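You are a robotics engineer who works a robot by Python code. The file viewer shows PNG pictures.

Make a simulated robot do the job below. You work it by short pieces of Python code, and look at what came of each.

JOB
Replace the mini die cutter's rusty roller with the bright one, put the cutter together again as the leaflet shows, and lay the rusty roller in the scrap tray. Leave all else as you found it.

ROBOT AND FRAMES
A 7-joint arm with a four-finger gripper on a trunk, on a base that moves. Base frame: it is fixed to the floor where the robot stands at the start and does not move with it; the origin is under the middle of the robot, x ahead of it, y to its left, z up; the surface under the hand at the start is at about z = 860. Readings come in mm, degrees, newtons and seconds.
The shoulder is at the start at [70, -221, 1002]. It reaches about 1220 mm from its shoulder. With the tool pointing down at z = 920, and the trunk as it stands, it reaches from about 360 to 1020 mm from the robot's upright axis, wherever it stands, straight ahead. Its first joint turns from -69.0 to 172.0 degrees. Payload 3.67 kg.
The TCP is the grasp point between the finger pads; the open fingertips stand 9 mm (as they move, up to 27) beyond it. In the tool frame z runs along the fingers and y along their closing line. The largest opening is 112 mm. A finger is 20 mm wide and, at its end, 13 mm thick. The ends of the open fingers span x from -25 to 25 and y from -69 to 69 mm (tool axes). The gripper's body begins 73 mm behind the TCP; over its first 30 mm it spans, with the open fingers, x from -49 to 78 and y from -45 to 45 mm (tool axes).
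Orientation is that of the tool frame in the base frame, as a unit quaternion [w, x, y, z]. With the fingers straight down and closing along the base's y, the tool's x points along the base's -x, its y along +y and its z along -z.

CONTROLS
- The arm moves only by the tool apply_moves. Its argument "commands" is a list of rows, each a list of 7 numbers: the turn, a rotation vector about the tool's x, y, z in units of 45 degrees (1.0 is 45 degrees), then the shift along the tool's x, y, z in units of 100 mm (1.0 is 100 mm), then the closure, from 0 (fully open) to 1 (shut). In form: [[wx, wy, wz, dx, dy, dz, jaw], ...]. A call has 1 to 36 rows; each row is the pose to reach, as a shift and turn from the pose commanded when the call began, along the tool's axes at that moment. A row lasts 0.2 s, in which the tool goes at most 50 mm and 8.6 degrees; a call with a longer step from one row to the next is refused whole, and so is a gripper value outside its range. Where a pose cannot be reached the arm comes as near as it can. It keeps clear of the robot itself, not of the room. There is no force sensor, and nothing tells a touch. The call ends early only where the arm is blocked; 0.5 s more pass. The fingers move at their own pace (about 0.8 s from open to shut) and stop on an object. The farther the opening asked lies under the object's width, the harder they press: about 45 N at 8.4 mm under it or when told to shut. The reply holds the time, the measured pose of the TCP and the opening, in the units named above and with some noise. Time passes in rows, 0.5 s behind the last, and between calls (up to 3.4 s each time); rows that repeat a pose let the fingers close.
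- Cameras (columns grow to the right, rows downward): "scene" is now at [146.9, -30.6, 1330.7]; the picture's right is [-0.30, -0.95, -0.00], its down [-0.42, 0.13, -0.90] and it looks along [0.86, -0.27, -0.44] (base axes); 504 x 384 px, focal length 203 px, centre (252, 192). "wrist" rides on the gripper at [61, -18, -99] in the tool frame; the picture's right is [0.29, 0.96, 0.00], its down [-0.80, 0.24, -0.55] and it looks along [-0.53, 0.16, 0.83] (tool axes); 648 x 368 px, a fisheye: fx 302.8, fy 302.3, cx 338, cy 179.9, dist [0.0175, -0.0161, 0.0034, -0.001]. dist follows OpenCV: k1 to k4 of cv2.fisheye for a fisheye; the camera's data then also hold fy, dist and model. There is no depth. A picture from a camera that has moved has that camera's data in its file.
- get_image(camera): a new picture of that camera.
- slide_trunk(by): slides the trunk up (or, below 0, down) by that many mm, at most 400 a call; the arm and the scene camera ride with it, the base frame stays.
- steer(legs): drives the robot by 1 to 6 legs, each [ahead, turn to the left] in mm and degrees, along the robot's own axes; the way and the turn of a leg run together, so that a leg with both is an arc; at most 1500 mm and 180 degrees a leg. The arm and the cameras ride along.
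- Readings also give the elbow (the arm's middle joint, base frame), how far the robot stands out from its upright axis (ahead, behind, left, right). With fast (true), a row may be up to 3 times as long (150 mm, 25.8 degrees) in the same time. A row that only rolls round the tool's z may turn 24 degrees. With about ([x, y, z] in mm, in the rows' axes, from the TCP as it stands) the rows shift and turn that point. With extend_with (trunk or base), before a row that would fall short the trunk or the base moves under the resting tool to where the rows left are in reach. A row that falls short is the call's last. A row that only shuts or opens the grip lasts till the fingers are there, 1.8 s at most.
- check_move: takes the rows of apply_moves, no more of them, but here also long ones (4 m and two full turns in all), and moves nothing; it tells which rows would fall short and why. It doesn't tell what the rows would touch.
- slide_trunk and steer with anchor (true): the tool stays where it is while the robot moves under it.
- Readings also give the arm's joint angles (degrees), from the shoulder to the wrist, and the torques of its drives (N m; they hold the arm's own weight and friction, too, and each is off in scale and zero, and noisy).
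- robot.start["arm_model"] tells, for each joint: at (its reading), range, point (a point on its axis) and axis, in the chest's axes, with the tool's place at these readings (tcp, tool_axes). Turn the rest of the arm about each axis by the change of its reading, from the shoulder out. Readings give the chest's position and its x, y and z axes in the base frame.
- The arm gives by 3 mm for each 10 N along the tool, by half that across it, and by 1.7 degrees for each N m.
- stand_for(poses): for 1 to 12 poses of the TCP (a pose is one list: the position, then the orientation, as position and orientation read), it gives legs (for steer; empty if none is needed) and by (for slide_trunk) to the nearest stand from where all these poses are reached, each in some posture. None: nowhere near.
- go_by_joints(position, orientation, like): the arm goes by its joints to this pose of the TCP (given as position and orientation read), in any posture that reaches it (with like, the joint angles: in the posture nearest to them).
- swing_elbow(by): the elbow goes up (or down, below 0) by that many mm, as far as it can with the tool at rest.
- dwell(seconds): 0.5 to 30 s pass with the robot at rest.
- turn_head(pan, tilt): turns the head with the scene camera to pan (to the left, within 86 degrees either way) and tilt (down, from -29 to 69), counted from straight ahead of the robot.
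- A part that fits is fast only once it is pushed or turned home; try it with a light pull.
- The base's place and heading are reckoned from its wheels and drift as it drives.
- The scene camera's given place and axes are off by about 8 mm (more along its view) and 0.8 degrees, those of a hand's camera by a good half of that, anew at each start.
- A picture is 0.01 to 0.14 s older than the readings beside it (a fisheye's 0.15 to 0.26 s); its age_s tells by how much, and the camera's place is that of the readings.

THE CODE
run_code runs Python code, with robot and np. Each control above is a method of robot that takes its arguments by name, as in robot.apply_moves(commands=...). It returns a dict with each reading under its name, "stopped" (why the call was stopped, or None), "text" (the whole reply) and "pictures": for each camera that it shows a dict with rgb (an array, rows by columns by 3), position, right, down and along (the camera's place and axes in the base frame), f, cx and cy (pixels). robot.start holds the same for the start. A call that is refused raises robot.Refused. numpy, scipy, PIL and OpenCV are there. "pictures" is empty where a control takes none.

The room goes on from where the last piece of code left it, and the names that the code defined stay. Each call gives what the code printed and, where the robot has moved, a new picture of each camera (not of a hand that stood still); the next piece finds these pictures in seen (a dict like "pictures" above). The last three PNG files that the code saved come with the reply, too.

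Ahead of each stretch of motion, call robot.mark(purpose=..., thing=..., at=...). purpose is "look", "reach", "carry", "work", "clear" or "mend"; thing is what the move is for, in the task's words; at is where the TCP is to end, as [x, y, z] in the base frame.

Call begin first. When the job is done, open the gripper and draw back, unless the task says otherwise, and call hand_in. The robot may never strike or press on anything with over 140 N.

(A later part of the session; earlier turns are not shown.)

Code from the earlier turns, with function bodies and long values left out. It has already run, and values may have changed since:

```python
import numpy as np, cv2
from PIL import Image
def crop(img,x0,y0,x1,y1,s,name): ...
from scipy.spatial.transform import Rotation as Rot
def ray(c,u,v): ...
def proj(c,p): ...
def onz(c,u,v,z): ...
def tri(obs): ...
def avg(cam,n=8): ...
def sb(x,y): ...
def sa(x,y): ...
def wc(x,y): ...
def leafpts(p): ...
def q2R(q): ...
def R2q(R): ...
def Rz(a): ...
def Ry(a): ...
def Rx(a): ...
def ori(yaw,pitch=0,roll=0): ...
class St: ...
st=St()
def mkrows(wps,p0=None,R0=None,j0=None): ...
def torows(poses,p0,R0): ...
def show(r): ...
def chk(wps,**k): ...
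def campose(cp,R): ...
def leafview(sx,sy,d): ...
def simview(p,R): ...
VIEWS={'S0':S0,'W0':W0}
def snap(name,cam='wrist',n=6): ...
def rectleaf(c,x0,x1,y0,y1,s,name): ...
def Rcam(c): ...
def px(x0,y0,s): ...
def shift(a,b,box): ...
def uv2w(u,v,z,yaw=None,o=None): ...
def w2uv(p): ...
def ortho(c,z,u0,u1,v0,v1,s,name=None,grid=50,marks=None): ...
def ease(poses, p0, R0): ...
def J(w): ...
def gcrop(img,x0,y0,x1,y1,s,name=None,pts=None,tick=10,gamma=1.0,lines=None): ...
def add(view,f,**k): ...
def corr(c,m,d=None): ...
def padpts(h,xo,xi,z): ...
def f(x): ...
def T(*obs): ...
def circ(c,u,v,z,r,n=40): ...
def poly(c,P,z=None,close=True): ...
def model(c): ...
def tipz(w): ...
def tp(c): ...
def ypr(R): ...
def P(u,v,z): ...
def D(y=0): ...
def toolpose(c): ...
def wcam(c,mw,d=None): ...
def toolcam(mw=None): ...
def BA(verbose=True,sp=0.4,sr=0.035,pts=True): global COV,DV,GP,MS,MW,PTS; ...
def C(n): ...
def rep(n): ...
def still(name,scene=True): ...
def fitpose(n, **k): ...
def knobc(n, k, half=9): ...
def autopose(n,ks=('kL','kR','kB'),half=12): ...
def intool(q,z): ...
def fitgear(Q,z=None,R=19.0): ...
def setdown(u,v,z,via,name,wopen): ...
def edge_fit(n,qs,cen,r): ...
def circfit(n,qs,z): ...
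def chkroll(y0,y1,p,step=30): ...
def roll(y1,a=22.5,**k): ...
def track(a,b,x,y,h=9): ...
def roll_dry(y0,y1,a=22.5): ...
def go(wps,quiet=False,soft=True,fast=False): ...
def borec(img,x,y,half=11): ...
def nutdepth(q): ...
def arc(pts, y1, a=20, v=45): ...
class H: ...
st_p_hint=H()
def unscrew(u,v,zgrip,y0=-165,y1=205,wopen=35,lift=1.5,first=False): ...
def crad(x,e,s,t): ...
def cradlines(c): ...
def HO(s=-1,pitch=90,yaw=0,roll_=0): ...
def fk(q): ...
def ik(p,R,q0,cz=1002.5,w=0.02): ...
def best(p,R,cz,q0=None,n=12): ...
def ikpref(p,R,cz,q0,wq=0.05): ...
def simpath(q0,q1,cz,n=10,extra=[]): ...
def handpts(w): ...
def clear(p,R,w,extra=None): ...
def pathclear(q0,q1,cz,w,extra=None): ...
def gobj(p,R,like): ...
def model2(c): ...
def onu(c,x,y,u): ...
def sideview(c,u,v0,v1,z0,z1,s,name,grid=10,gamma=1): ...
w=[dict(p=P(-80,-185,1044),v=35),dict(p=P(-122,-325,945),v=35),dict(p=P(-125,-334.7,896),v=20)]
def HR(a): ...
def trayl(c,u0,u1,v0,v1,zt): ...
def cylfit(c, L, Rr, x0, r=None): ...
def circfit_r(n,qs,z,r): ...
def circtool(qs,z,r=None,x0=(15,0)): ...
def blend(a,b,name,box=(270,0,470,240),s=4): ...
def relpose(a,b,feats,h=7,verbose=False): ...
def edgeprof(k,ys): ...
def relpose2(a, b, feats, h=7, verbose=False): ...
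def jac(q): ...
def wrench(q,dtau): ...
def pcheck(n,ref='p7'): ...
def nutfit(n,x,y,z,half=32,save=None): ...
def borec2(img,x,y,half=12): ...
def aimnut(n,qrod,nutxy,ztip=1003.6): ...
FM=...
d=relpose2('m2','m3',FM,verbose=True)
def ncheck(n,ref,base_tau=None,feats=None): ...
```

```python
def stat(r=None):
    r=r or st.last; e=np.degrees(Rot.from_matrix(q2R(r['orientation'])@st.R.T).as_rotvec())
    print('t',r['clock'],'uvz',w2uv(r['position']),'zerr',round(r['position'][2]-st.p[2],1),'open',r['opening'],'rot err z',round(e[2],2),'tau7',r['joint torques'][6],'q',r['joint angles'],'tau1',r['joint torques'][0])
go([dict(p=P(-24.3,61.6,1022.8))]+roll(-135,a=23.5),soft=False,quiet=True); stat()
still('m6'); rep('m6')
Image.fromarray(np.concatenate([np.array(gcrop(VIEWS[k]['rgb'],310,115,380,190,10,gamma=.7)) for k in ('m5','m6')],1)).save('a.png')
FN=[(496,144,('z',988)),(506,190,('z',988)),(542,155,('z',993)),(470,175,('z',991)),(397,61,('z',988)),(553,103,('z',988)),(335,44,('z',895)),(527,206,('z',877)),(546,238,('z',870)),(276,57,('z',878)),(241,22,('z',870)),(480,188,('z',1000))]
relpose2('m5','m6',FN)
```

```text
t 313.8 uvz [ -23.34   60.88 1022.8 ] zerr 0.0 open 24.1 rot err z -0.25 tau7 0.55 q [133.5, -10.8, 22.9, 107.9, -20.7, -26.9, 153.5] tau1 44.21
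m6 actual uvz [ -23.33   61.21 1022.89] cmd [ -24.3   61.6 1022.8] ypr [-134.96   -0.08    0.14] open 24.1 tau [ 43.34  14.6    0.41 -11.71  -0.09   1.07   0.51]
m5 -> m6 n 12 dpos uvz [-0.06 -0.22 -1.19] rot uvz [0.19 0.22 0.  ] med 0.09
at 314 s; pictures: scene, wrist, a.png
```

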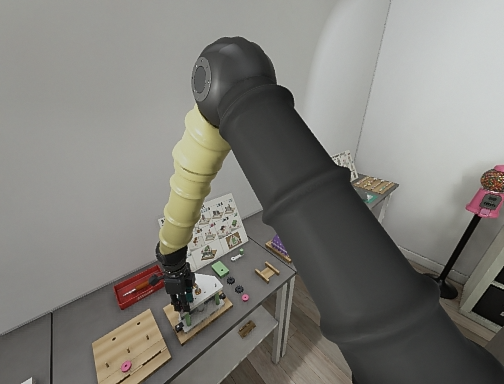

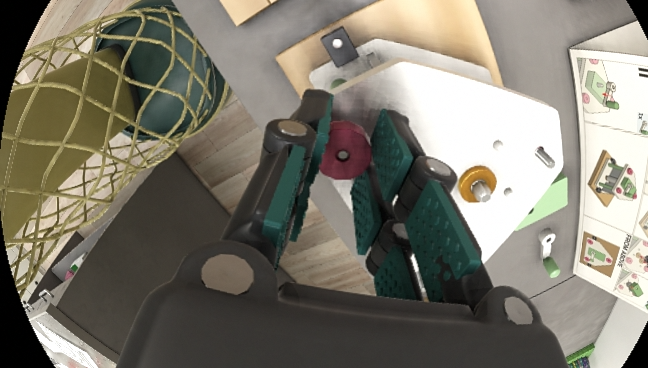

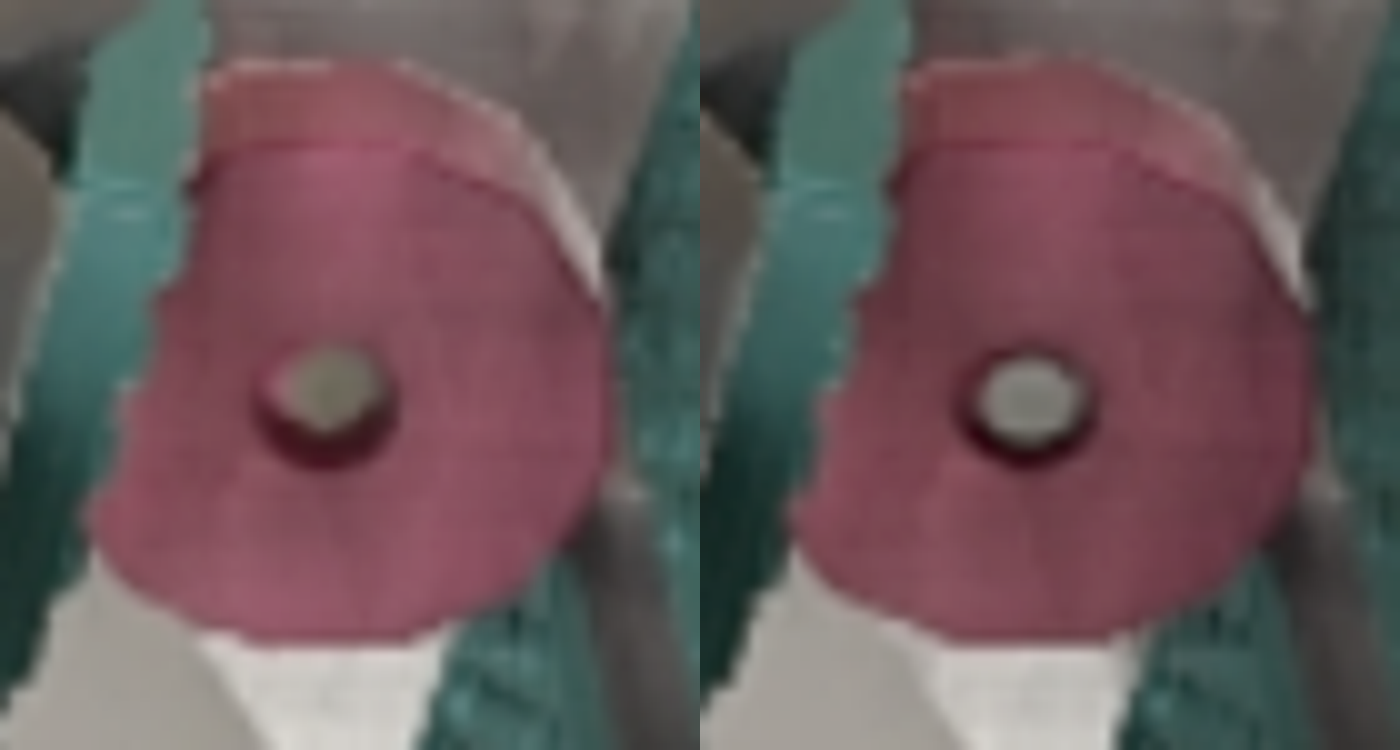

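```python
for k in ['k%d'%i for i in range(10)]: rep(k)
ims=[np.array(gcrop(VIEWS[k]['rgb'],325,138,361,174,9,gamma=.7)) for k in ['k%d'%i for i in range(10)]]
Image.fromarray(np.concatenate([np.concatenate(ims[:5],1),np.concatenate(ims[5:],1)],0)).save('a.png')
```

```text
k0 actual uvz [ -23.    -61.76 1048.84] cmd [ -24.4  -61.7 1050. ] ypr [-0.22  0.14  0.14] open 45.6 tau [ 35.96   6.03   2.56 -17.84  -0.04   0.81   0.49]
k1 actual uvz [ -24.83  -62.47 1018.4 ] cmd [ -25.   -61.9 1019.3] ypr [-0.1   0.21  0.07] open 24.1 tau [ 37.25   5.59   1.62 -17.36  -0.44   0.64   0.55]
k2 actual uvz [ -25.71  -62.27 1017.9 ] cmd [ -25.   -61.9 1024.3] ypr [-0.11  0.16  0.05] open 24.1 tau [ 45.2    8.26   5.93 -23.21   0.21   0.52   0.51]
k3 actual uvz [ -25.39  -62.43 1018.33] cmd [ -24.7  -61.9 1020.5] ypr [60.05  0.04  0.06] open 24.1 tau [ 42.96   1.68   9.7  -19.72  -0.47   1.77   0.52]
k4 actual uvz [ -24.8   -62.24 1018.67] cmd [ -24.7  -61.9 1020.5] ypr [-194.84   -0.03   -0.4 ] open 24.1 tau [ 44.97   0.49  14.49 -15.65  -0.58   0.77   0.45]
k5 actual uvz [ -24.03  -62.4  1019.56] cmd [ -24.7  -61.9 1029.5] ypr [-194.87   -0.15    0.25] open 24.1 tau [ 58.     2.78  22.97 -21.93  -1.12   0.94   0.55]
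k6 actual uvz [ -23.79  -62.43 1019.23] cmd [ -24.7  -61.9 1020.3] ypr [-194.91   -0.03    0.29] open 24.1 tau [ 44.55  -0.62  14.36 -14.65  -0.64   0.68   0.54]
k7 actual uvz [ -25.62  -61.11 1019.4 ] cmd [ -24.7  -61.9 1020.3] ypr [-165.03   -0.09   -0.02] open 35.7 tau [ 34.57  15.57  -7.58 -17.42  -0.04   0.87   0.52]
k8 actual uvz [ -24.5   -62.44 1020.87] cmd [ -24.7  -61.9 1021.5] ypr [-164.85   -0.11   -0.13] open 24.1 tau [ 44.61   0.71  16.41 -12.41  -0.73   0.96   0.5 ]
k9 actual uvz [ -24.51  -62.44 1020.87] cmd [ -24.7  -61.9 1025.5] ypr [-164.81   -0.07   -0.19] open 24.1 tau [ 50.46   1.68  20.63 -15.35  -1.     0.83   0.39]
at 314 s; pictures: a.png
```

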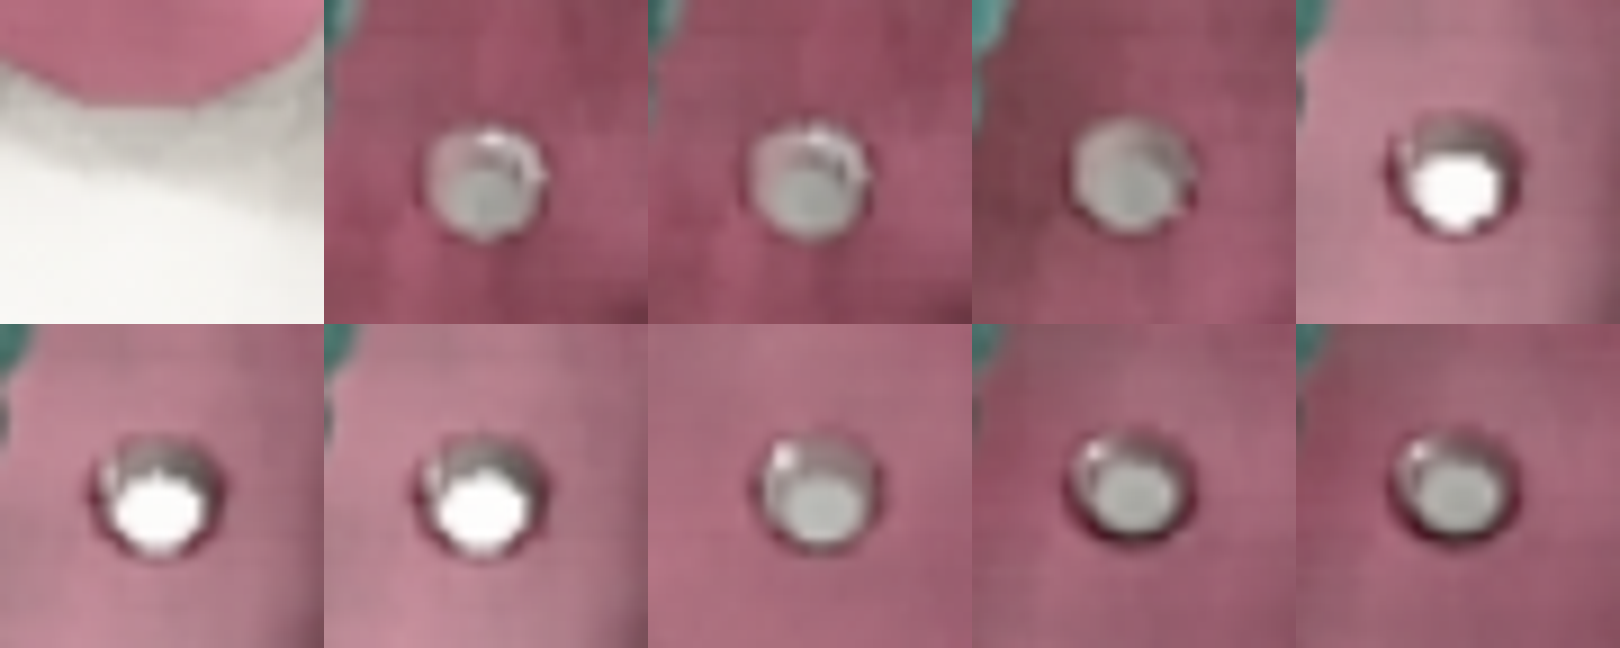

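```python
def stroke(u,v,z,y0,y1,wopen=35,dz=-0.5):
    w=[dict(p=P(u,v,z),j=J(wopen),jnow=True,n=1)]+roll(y0,a=23.9)+[dict(j=J(16),jnow=True,n=1),dict(p=P(u,v,z+dz))]+roll(y1,a=23.9)
    go(w,soft=False,quiet=True); stat()
stroke(-24.3,61.6,1021.8,225,-135)
stroke(-24.3,61.6,1020.8,225,-135)
still('m7'); rep('m7')
Image.fromarray(np.concatenate([np.array(gcrop(VIEWS[k]['rgb'],325,138,361,174,12,gamma=.7)) for k in ('m6','m7','k4','k1')],1)).save('a.png')
```

```text
t 322.7 uvz [ -24.15   61.01 1021.5 ] zerr 0.2 open 24.1 rot err z -0.41 tau7 0.56 q [132.8, -9.8, 23.8, 107.8, -24.6, -27.6, 157.2] tau1 42.0
t 330.9 uvz [ -24.77   62.59 1019.6 ] zerr -0.7 open 23.6 rot err z 0.0 tau7 0.59 q [132.2, -8.5, 24.7, 107.8, -27.5, -27.9, 159.1] tau1 45.66
m7 actual uvz [ -24.35   62.77 1019.64] cmd [ -24.3   61.6 1020.3] ypr [-135.04   -0.14    0.12] open 23.6 tau [ 45.37  14.47   2.41 -13.39  -0.07   1.32   0.51]
at 331 s; pictures: scene, wrist, a.png
```

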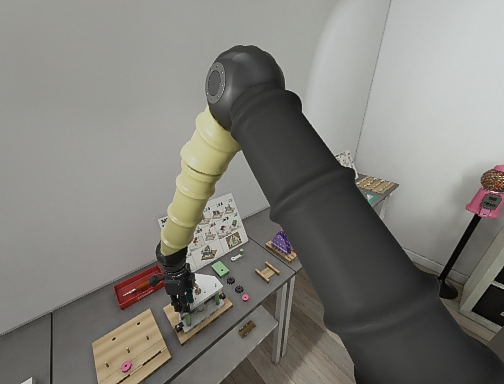

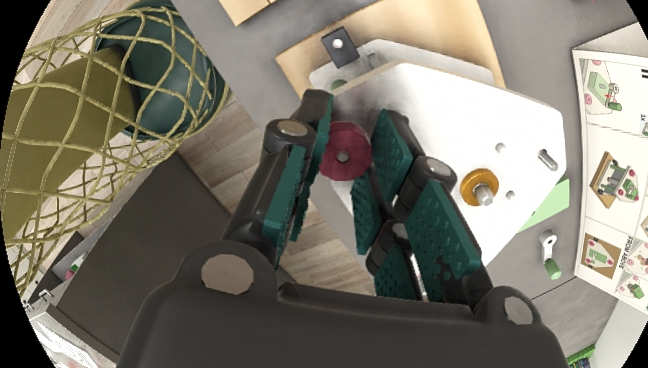

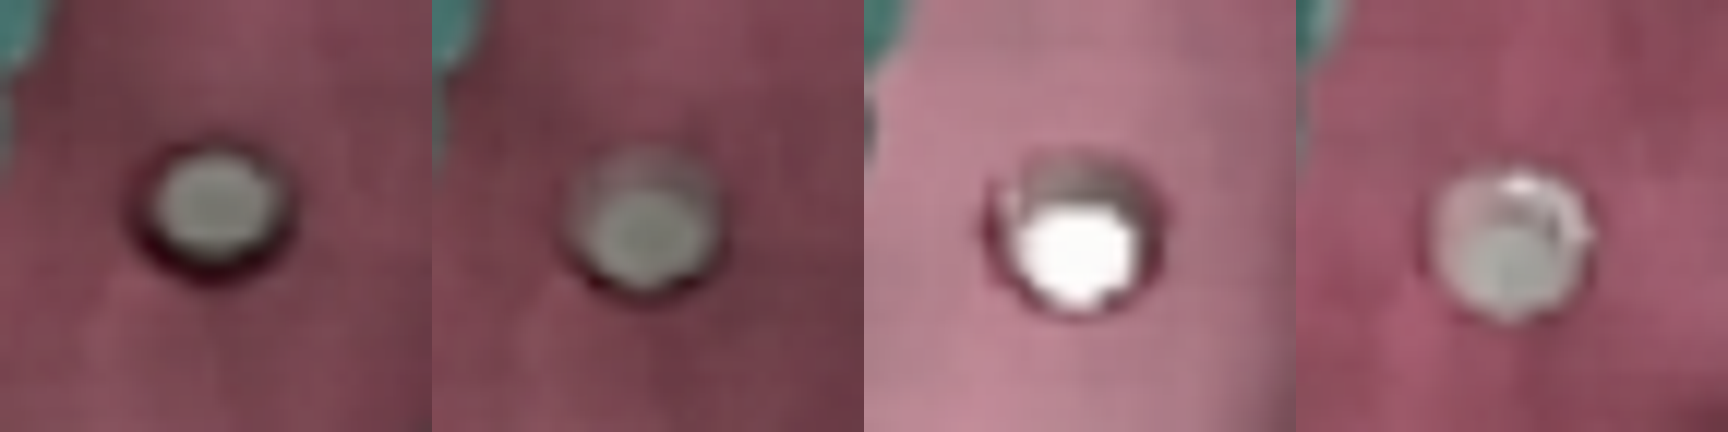

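```python
def tighten(ymin,step=30,lim=0.35):
    while st.yaw>ymin+1e-6:
        go(roll(max(ymin,st.yaw-step),a=15),soft=False,quiet=True); print('yaw',st.yaw,end=' '); stat()
        if abs(st.last['joint torques'][6]-0.53)>lim: return True
    return False
stroke(-24.3,61.6,1020.0,225,-15)
if abs(st.last['joint torques'][6]-0.53)<0.35: print(tighten(-135))
still('m8')
Image.fromarray(np.concatenate([np.array(gcrop(VIEWS[k]['rgb'],325,138,361,174,12,gamma=.7)) for k in ('m7','m8','k4','k1')],1)).save('a.png')
```

```text
t 338.8 uvz [ -24.99   62.58 1019.8 ] zerr 0.3 open 23.8 rot err z -0.27 tau7 0.55 q [121.4, 8.4, 41.1, 107.9, -63.3, -43.5, 65.3] tau1 45.56
yaw -45 t 339.6 uvz [ -24.95   62.67 1019.7 ] zerr 0.2 open 23.8 rot err z -0.33 tau7 0.5 q [124.2, 4.8, 36.9, 107.8, -57.2, -39.1, 91.5] tau1 46.59
yaw -75 t 340.5 uvz [ -24.82   62.73 1019.6 ] zerr 0.1 open 23.8 rot err z -0.09 tau7 0.57 q [127.2, 0.4, 32.7, 107.8, -49.4, -34.8, 116.2] tau1 45.02
yaw -105 t 341.3 uvz [ -24.82   62.73 1019.5 ] zerr 0.0 open 23.8 rot err z 0.11 tau7 0.56 q [129.9, -4.2, 28.3, 107.8, -38.9, -30.6, 138.0] tau1 44.46
yaw -135 t 342.2 uvz [ -24.73   62.69 1019.5 ] zerr 0.0 open 23.8 rot err z -0.25 tau7 0.51 q [132.2, -8.8, 24.5, 107.8, -27.0, -27.9, 158.9] tau1 42.8
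False
at 343 s; pictures: scene, wrist, a.png
```

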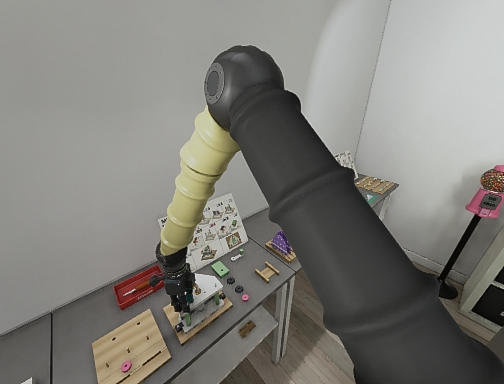

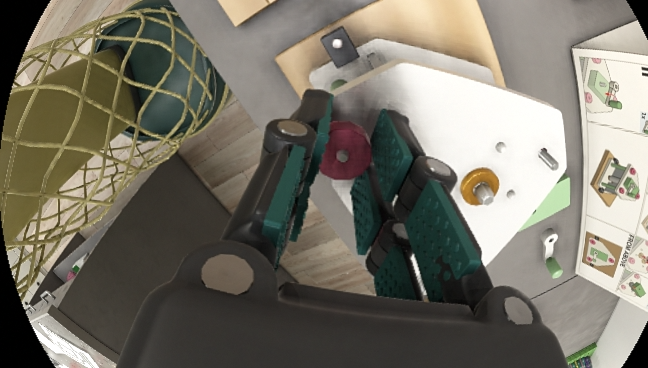

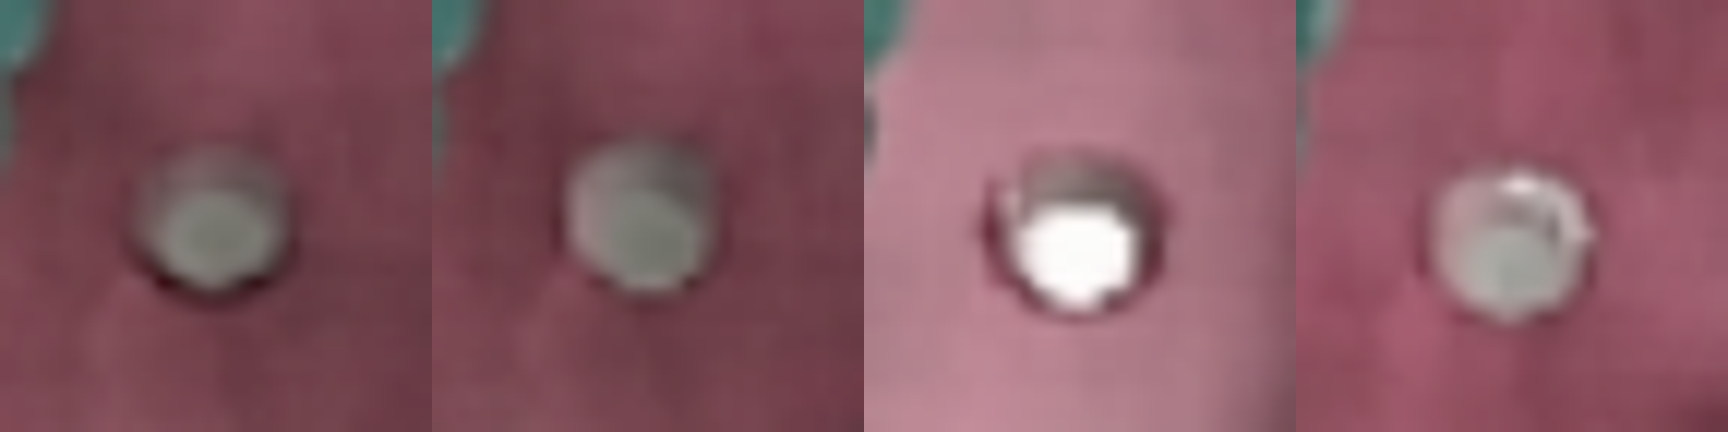

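```python
stroke(-24.4,61.9,1019.6,195,180,dz=0)
if abs(st.last['joint torques'][6]-0.53)<0.35: print(tighten(15))
still('m9')
Image.fromarray(np.concatenate([np.array(gcrop(VIEWS[k]['rgb'],325,138,361,174,12,gamma=.7)) for k in ('m8','m9','k4','k1')],1)).save('a.png')
```

```text
t 347.7 uvz [ -24.91   62.77 1019.5 ] zerr -0.1 open 23.8 rot err z 0.25 tau7 0.55 q [107.7, 19.5, 58.7, 108.0, -80.6, -61.7, -122.4] tau1 47.2
yaw 150 t 348.7 uvz [ -24.69   62.78 1019.3 ] zerr -0.3 open 23.6 rot err z 0.51 tau7 0.84 q [108.8, 18.6, 57.0, 107.7, -79.2, -60.2, -93.2] tau1 48.26
yaw 120 t 349.4 uvz [ -24.86   62.63 1019.2 ] zerr -0.4 open 24.4 rot err z 0.97 tau7 1.08 q [110.5, 17.8, 55.0, 107.8, -77.6, -58.0, -64.4] tau1 47.9
True
at 350 s; pictures: scene, wrist, a.png
```

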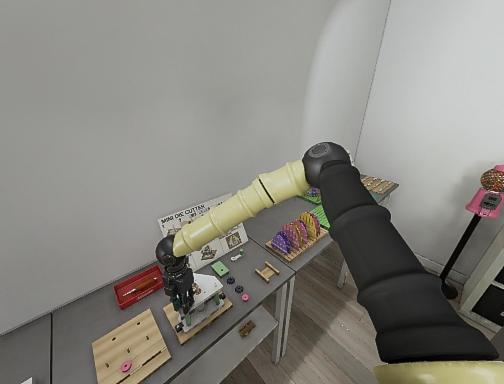

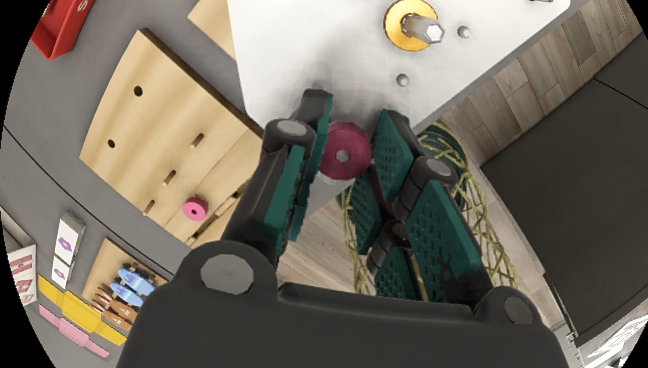

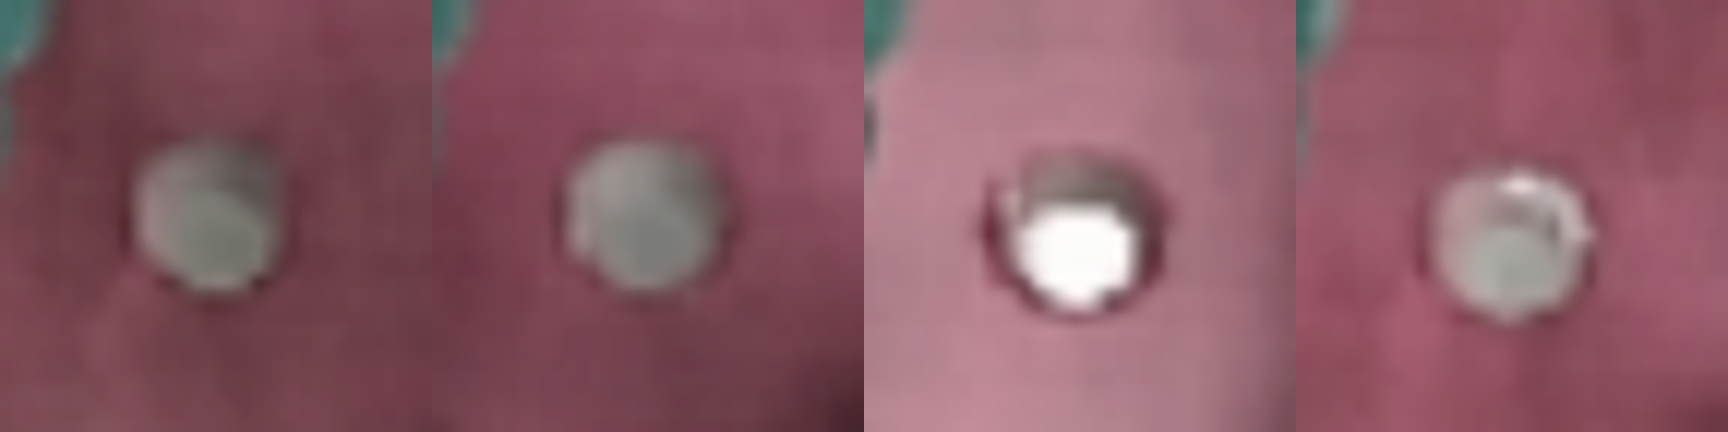

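```python
robot.mark(purpose='clear',thing='left nut',at=[float(x) for x in P(-24.4,62,1046)])
go([dict(j=J(38),jnow=True,n=1),dict(p=P(-24.4,62,1046),v=28)],quiet=True)
robot.mark(purpose='reach',thing='rear nut',at=[float(x) for x in P(-12.6,264.7,908.3)])
st_p_hint[0]=st.p
w=arc([P(-20,160,1046),P(-14,245,1000),P(-12.6,264.7,950)],195,a=8,v=42)
go([dict(x,a=8.4,v=48) for x in w])
still('m10'); rep('m10')
b,x=nutfit('m10',342,121,888)
Image.fromarray(VIEWS['m10']['rgb']).resize((1296,736),Image.BICUBIC).save('a.png')
```

```text
Traceback (most recent call last):
  File "code139", line 4, in <module>
    st_p_hint[0]=st.p
    ~~~~~~~~~^^^
TypeError: 'H' object does not support item assignment
at 351 s; pictures: scene, wrist
```

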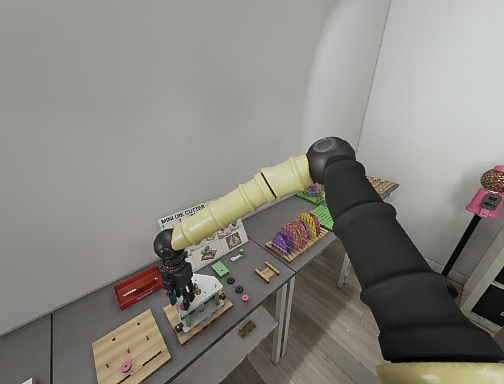

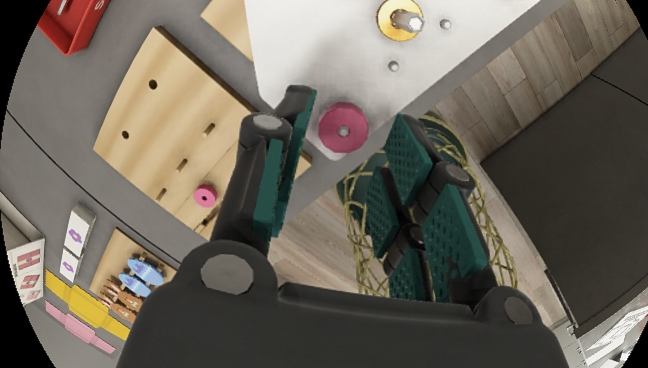

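```python
snap('m9b')
print(st_p_hint[0],st.p,st.yaw)
w=arc([P(-20,160,1046),P(-14,245,1000),P(-12.6,264.7,950)],195,a=8,v=42)
go([dict(x,a=8.4,v=48) for x in w])
still('m10'); rep('m10')
b,x=nutfit('m10',342,121,888)
Image.fromarray(VIEWS['m10']['rgb']).resize((1296,736),Image.BICUBIC).save('a.png')
```

```text
[ 652.88   47.7  1046.  ] [ 652.88   47.7  1046.  ] 120
t 353.8 pos [582.7 238.  949.9] err [ 0.33 -0.11 -0.1 ] rot err [0.   0.   0.14] open 38.0 stopped None
   q [100.3, -0.8, 61.4, 98.9, -83.2, -60.3, -123.6] tau [47.24, 6.99, 15.85, -4.36, 0.01, 0.88, 0.63] chest z 1329.5
m10 actual uvz [-12.08 264.35 950.13] cmd [-12.6 264.7 950. ] ypr [-164.92   -0.1    -0.03] open 38.0 tau [47.41  6.75 15.81 -4.22 -0.05  0.81  0.57]
m10 bore [-10.19 265.44] outline centre [-10.36 265.43] apothem 13.15 flat normal 11.0 rms 0.08
at 354 s; pictures: scene, wrist, a.png
```

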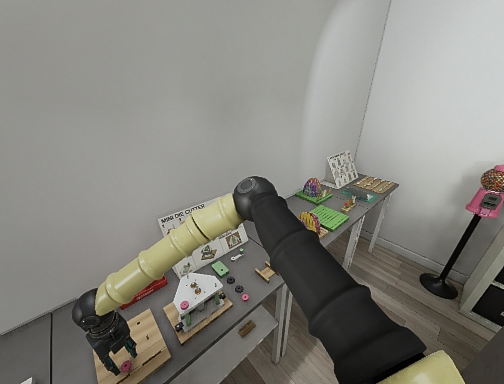

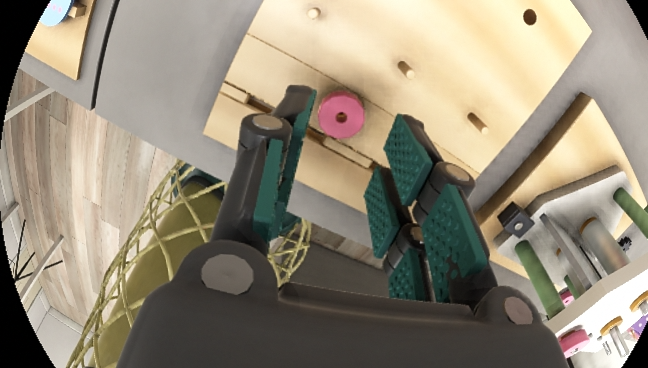

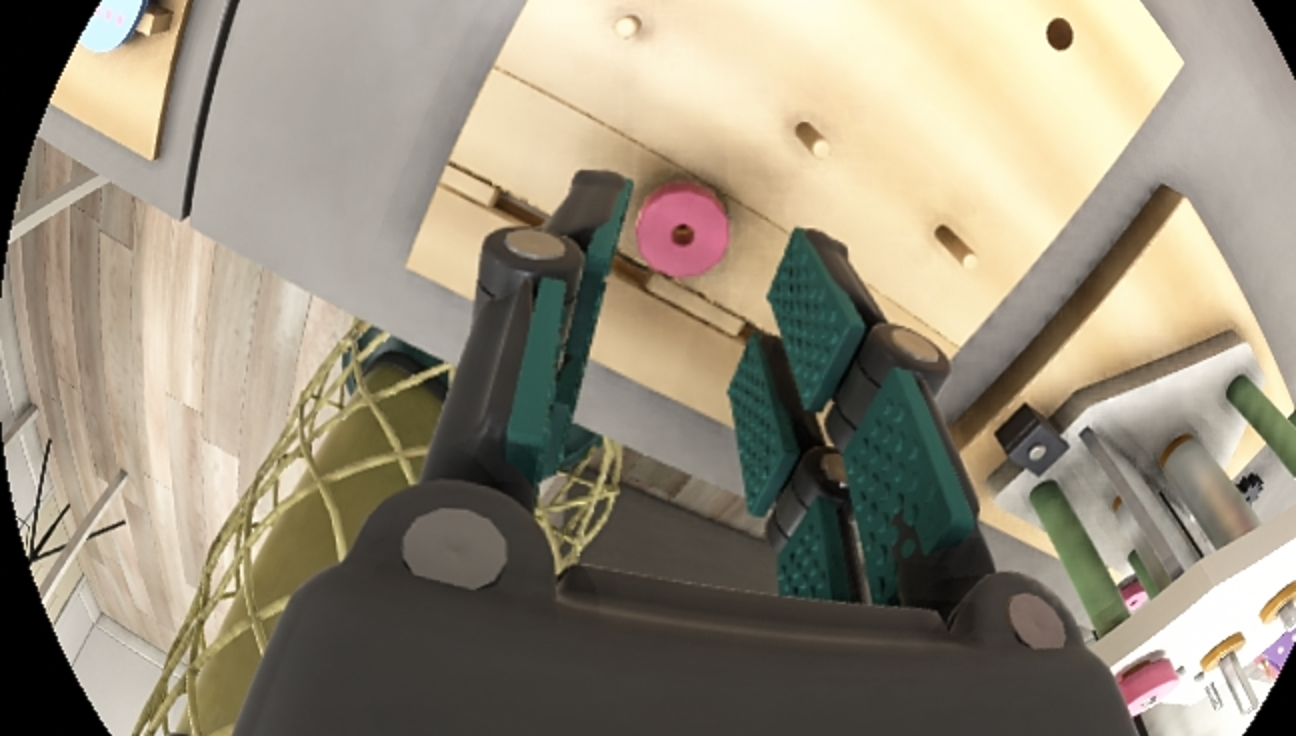

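```python
go([dict(p=P(-10.6,265.6,920),v=30),dict(p=P(-10.6,265.6,908.3),v=10),dict(j=J(16),jnow=True,n=2)])
snap('m11'); q=borec2(VIEWS['m11']['rgb'],343,154); print(q,intool(q,20))
robot.mark(purpose='carry',thing='rear nut',at=[float(x) for x in P(79.3,-0.3,1024)])
go([dict(p=P(-10.6,265.6,945),v=25),dict(p=P(25,170,1060),R=D(202),v=44),dict(p=P(79.3,-0.3,1076),R=D(210),v=42)]); st.yaw=210
still('m12'); rep('m12'); c=C('m12')
q=borec2(VIEWS['m12']['rgb'],343,154); print(q,intool(q,20))
RT=dict(L=P(-24.2,61.6,1003.6),R=P(-24.4,-62.2,1003.6),B=P(79.4,-0.6,1003.6),F=P(-0.2,-0.5,1022.7),S=P(33.5,-0.6,1003))
pts=proj(c,np.array(list(RT.values()))); print(pts)
gcrop(VIEWS['m12']['rgb'],0,0,648,368,2.4,'a.png',pts=pts)
gcrop(VIEWS['m12']['rgb'],300,90,400,190,9,'b.png',pts=pts,gamma=.8)
chkroll(210,-150,P(79.3,-0.3,1024))
```

```text
t 356.4 pos [584.3 239.8 908.8] err [0.45 0.06 0.5 ] rot err [-0.15  0.07  0.03] open 23.8 stopped None
   q [97.0, -2.0, 59.2, 96.5, -85.7, -58.6, -123.4] tau [46.68, 6.0, 15.46, -4.8, -0.06, 0.78, 0.51] chest z 1333.9
[342.3  154.38] [ 0.1   0.03 20.  ]
t 359.3 pos [ 772.8   32.7 1074.6] err [-0.06  0.46 -1.4 ] rot err [ 0.1   0.05 -0.16] open 23.8 stopped None
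   q [105.2, 20.1, 65.0, 91.8, -75.3, -70.4, -167.5] tau [53.21, 2.86, 17.05, -6.72, -0.17, 0.86, 0.6] chest z 1332.3
m12 actual uvz [  80.01    0.4  1074.62] cmd [  79.3   -0.3 1076. ] ypr [-150.22   -0.01    0.09] open 23.8 tau [52.31  3.02 17.01 -6.39 -0.09  0.86  0.55]
[342.04 154.04] [ 0.24 -0.14 20.  ]
[[177.57 157.53]
 [301.81 249.46]
 [341.18 116.82]
 [255.47 206.2 ]
 [291.67 161.14]]
every row is in reach
at 360 s; pictures: scene, wrist, a.png, b.png
```

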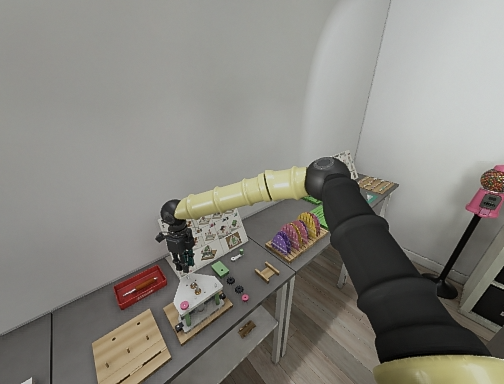

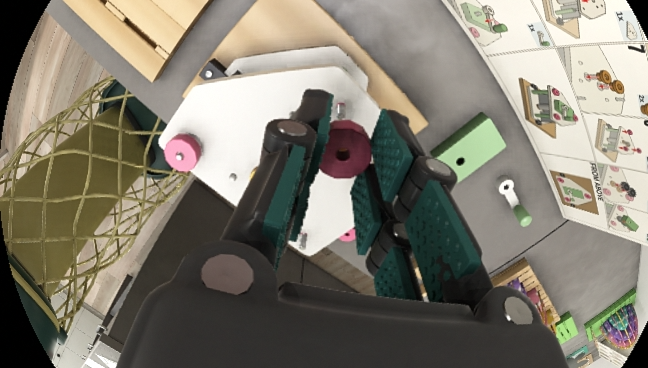

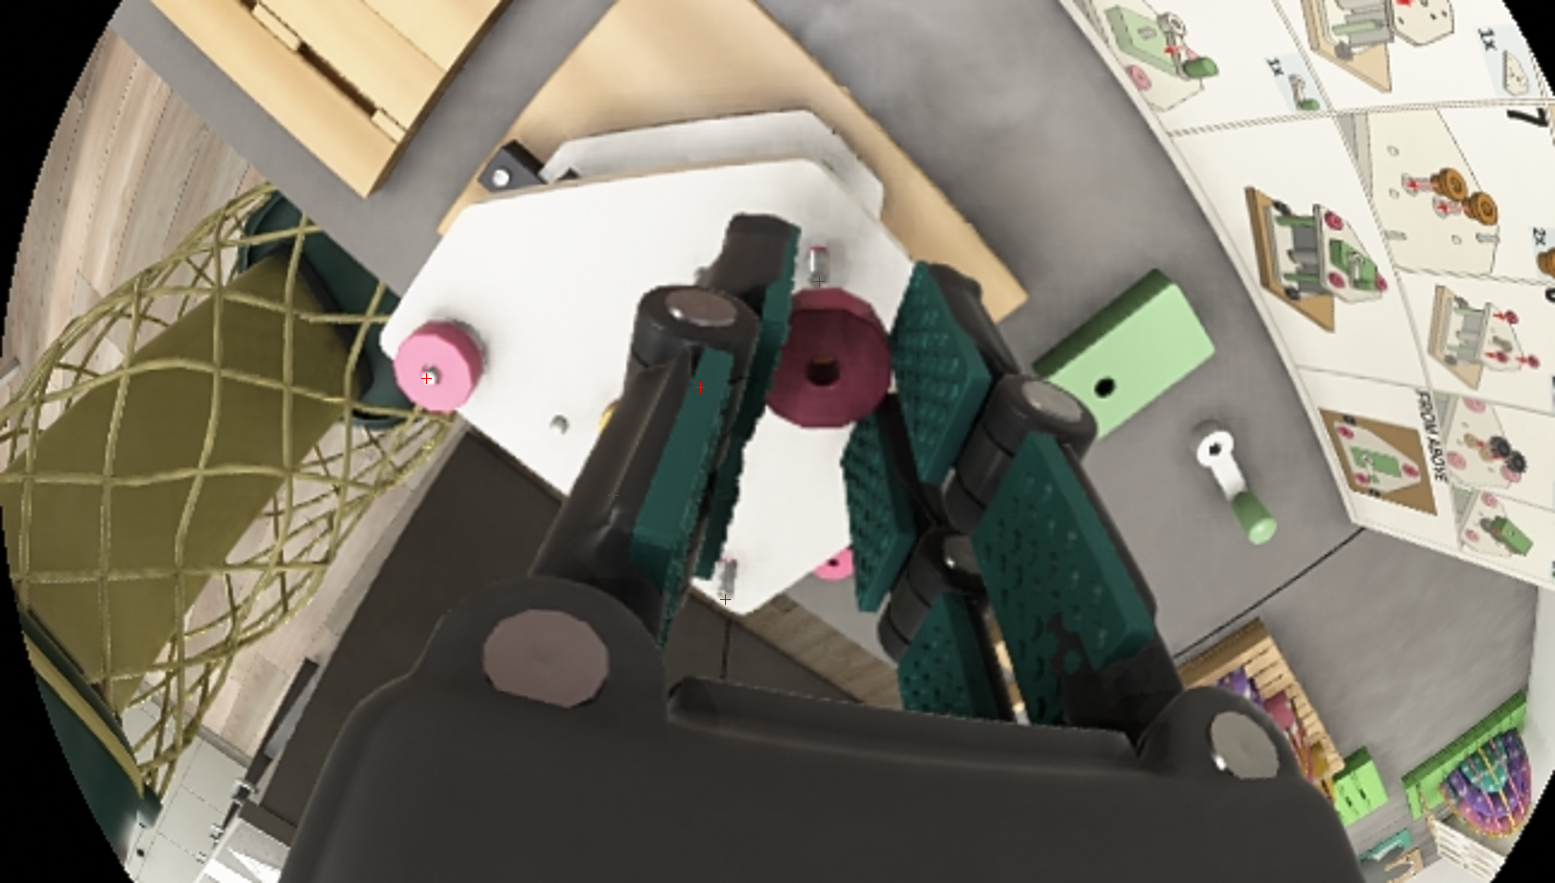

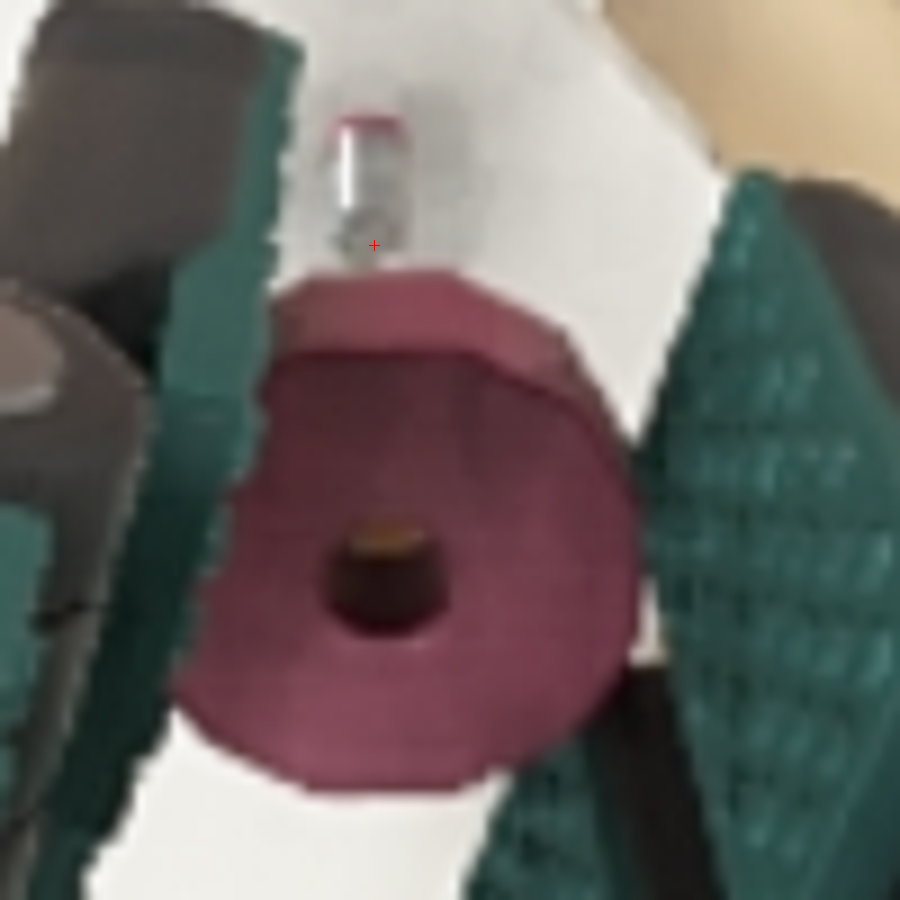

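```python
tgt=aimnut('m12',(340.4,115.9),np.array([0.0,0.0]))
go([dict(p=P(tgt[0]-0.2,tgt[1]-0.1,1040),v=15)])
still('m13'); rep('m13')
FM=[(180,156,('z',1002)),(233,176,('z',988)),(208,73,('z',895)),(335,66,('z',988)),(336,47,('z',892)),(460,161,('z',877)),(506,186,('z',870)),(428,124,('z',878)),(153,80,('z',875)),(482,113,('z',877)),(504,144,('z',877)),(194,88,('z',988)),(160,50,('z',875)),(523,219,('z',900))]
DV['m13']=relpose2('m12','m13',FM); rep('m13'); print(tgt)
```

```text
rod in tool [-0.61  0.03 71.02] target (measured frame) [79.49  0.07] now [80.01  0.4 ] cmd [79.3 -0.3]
t 360.8 pos [ 773.8   32.9 1039.9] err [ 1.05  0.42 -0.1 ] rot err [ 0.1   0.05 -0.16] open 23.8 stopped None
   q [102.9, 19.7, 63.9, 91.4, -77.4, -68.5, -167.0] tau [54.12, 3.37, 16.96, -6.1, -0.05, 0.93, 0.52] chest z 1333.1
m13 actual uvz [  80.48    0.25 1040.25] cmd [  79.29   -0.03 1040.  ] ypr [-150.2    -0.04    0.1 ] open 23.8 tau [53.37  3.6  16.68 -6.25 -0.1   0.86  0.51]
m12 -> m13 n 12 dpos uvz [ -0.66  -0.18 -34.18] rot uvz [ 0.06 -0.07 -0.01] med 0.07
m13 actual uvz [  79.35    0.22 1040.44] cmd [  79.29   -0.03 1040.  ] ypr [-150.23    0.05    0.15] open 23.8 tau [53.37  3.6  16.68 -6.25 -0.1   0.86  0.51]
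[  79.49    0.07 1074.62]
at 361 s; pictures: scene, wrist
```

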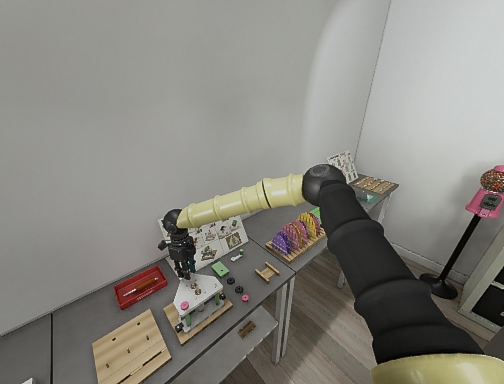

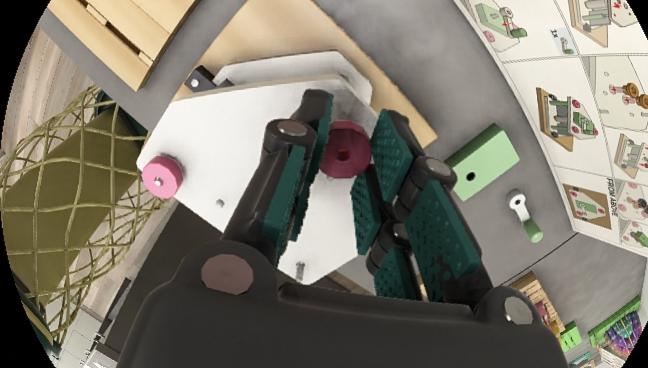

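```python
robot.mark(purpose='work',thing='rear nut',at=[float(x) for x in P(79.3,-0.2,1020.5)])
go([dict(p=P(79.3,-0.15,1032),v=2.7)],soft=False,quiet=True); stat()
if st.last['position'][2]-st.p[2]<2:
    go([dict(p=P(79.3,-0.2,1023.3),v=3)],soft=False,quiet=True); stat()
ncheck('m14','m13')
gcrop(VIEWS['m14']['rgb'],300,90,400,190,7,'b.png',gamma=.7)
```

```text
t 362.4 uvz [  79.57   -0.02 1032.7 ] zerr 0.7 open 23.8 rot err z -0.16 tau7 0.56 q [102.6, 19.6, 63.5, 91.3, -77.6, -67.9, -166.9] tau1 53.57
t 363.2 uvz [  79.72   -0.19 1023.3 ] zerr 0.0 open 23.8 rot err z -0.16 tau7 0.49 q [102.2, 19.3, 63.0, 91.1, -77.9, -67.5, -166.8] tau1 52.08
m14 actual uvz [  79.89   -0.16 1023.37] cmd [  79.3   -0.2 1023.3] ypr [-150.25   -0.12    0.  ] open 23.8 tau [51.02  2.18 16.82 -5.87  0.19  1.2   0.55]
F [-1.99 -2.15  2.65] M [-0.   -0.4   0.04]
bore [343.32 153.36] [ 0.75  0.33 20.  ]
at 364 s; pictures: scene, wrist, b.png
```

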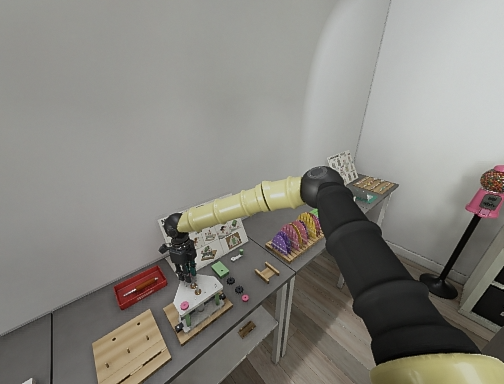

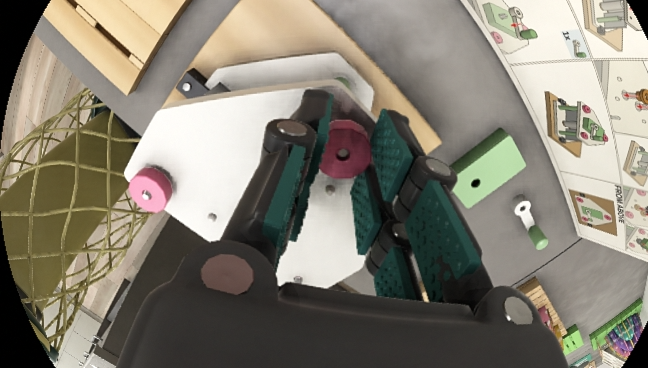

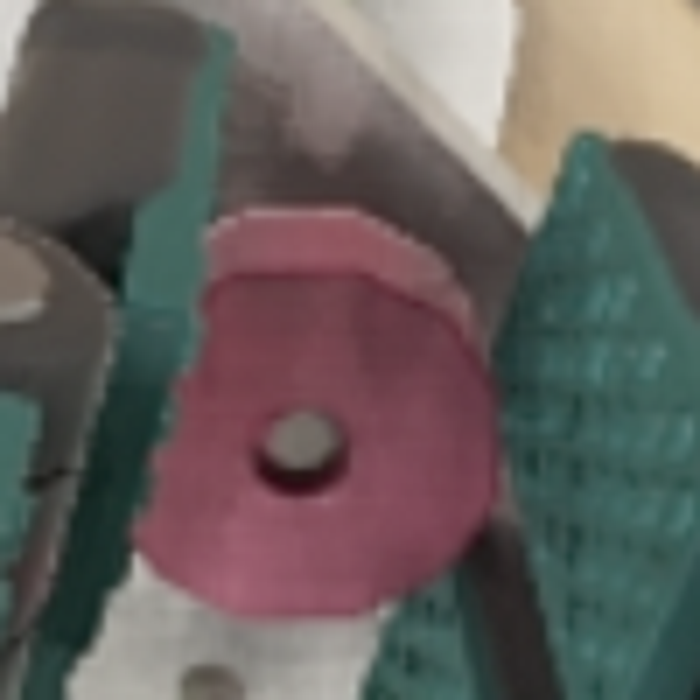

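```python
go([dict(p=P(79.2,-0.3,1022.2))]+roll(-150,a=23.9),soft=False,quiet=True); stat()
still('m15'); rep('m15')
Image.fromarray(np.concatenate([np.array(gcrop(VIEWS[k]['rgb'],325,138,361,174,12,gamma=.7)) for k in ('m14','m15','m6','m7')],1)).save('a.png')
```

```text
t 367.6 uvz [  78.9   -1.8 1024.2] zerr 2.0 open 23.6 rot err z -0.52 tau7 0.53 q [126.9, -10.1, 18.2, 91.2, -14.9, -36.4, 157.8] tau1 46.94
m15 actual uvz [  79.25   -1.41 1024.14] cmd [  79.2   -0.3 1022.2] ypr [-150.52    0.08   -0.09] open 23.6 tau [ 45.44  10.77   2.08 -12.21   0.41   0.85   0.48]
at 368 s; pictures: scene, wrist, a.png
```

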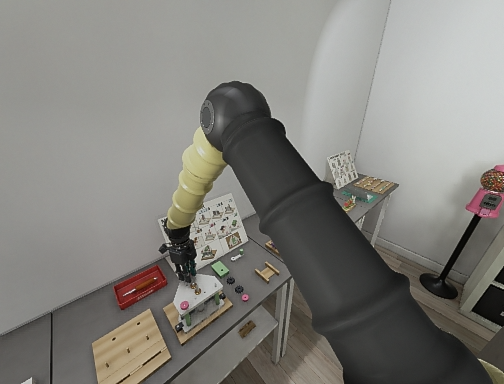

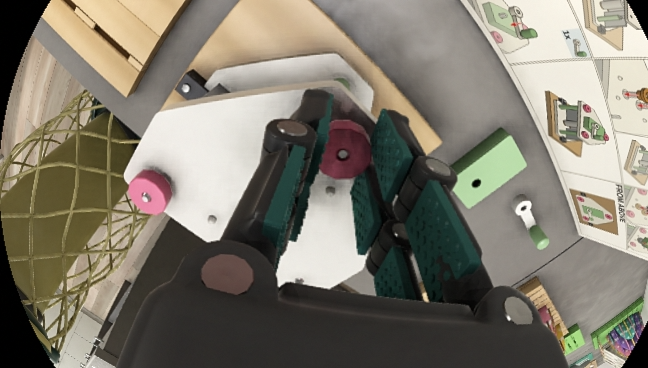

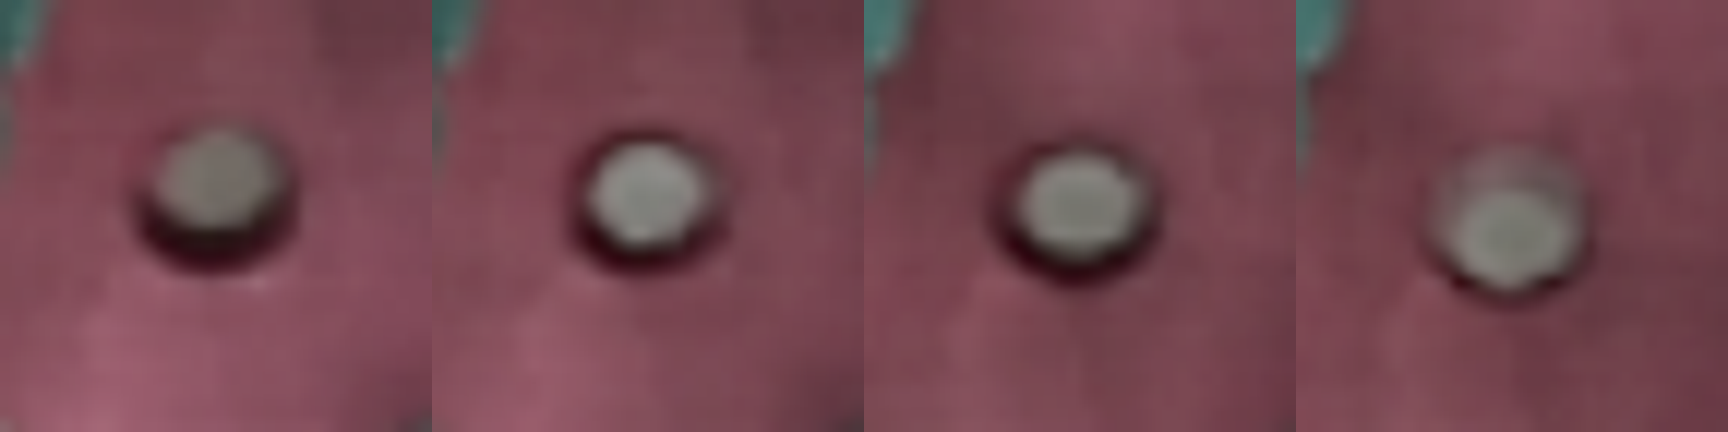

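```python
FB=[(147,197,('z',1002)),(212,217,('z',988)),(186,88,('z',895)),(340,80,('z',988)),(338,54,('z',892)),(476,183,('z',877)),(523,208,('z',870)),(440,148,('z',878)),(128,93,('z',875)),(503,129,('z',877)),(526,166,('z',877)),(160,110,('z',988)),(330,189,('z',988)),(539,238,('z',900))]
relpose2('m14','m15',FB)
def chkseq(ys,p):
    print(ys[0],ys[-1],robot.check_move(commands=torows([(p,D(y),st.j) for y in ys],st.p,st.R))['text'])
chkseq(list(np.linspace(-130,220,15))+list(np.linspace(195,-170,15)),st.p)
chkseq(list(np.linspace(-130,225,15))+list(np.linspace(200,-175,15)),st.p)
```

```text
m14 -> m15 n 14 dpos uvz [-0.03  0.12 -1.07] rot uvz [-0.02 -0.15 -0.29] med 0.05
-130.0 -170.0 would fall short: row 17, 18, 19, 20, 21, 22, 23, 24 (row 17: the arm would meet the robot's body; short by 0.0 mm and 9.0 degrees; another posture of the arm reaches the last pose; with extend_with the robot looks for a place from which the rows are in reach)
-130.0 -175.0 would fall short: row 17, 18, 19, 20, 21, 22, 23, 24 (row 17: the arm would meet the robot's body; short by 0.0 mm and 5.0 degrees; another posture of the arm reaches the last pose; with extend_with the robot looks for a place from which the rows are in reach)
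at 368 s; pictures: scene, wrist
```

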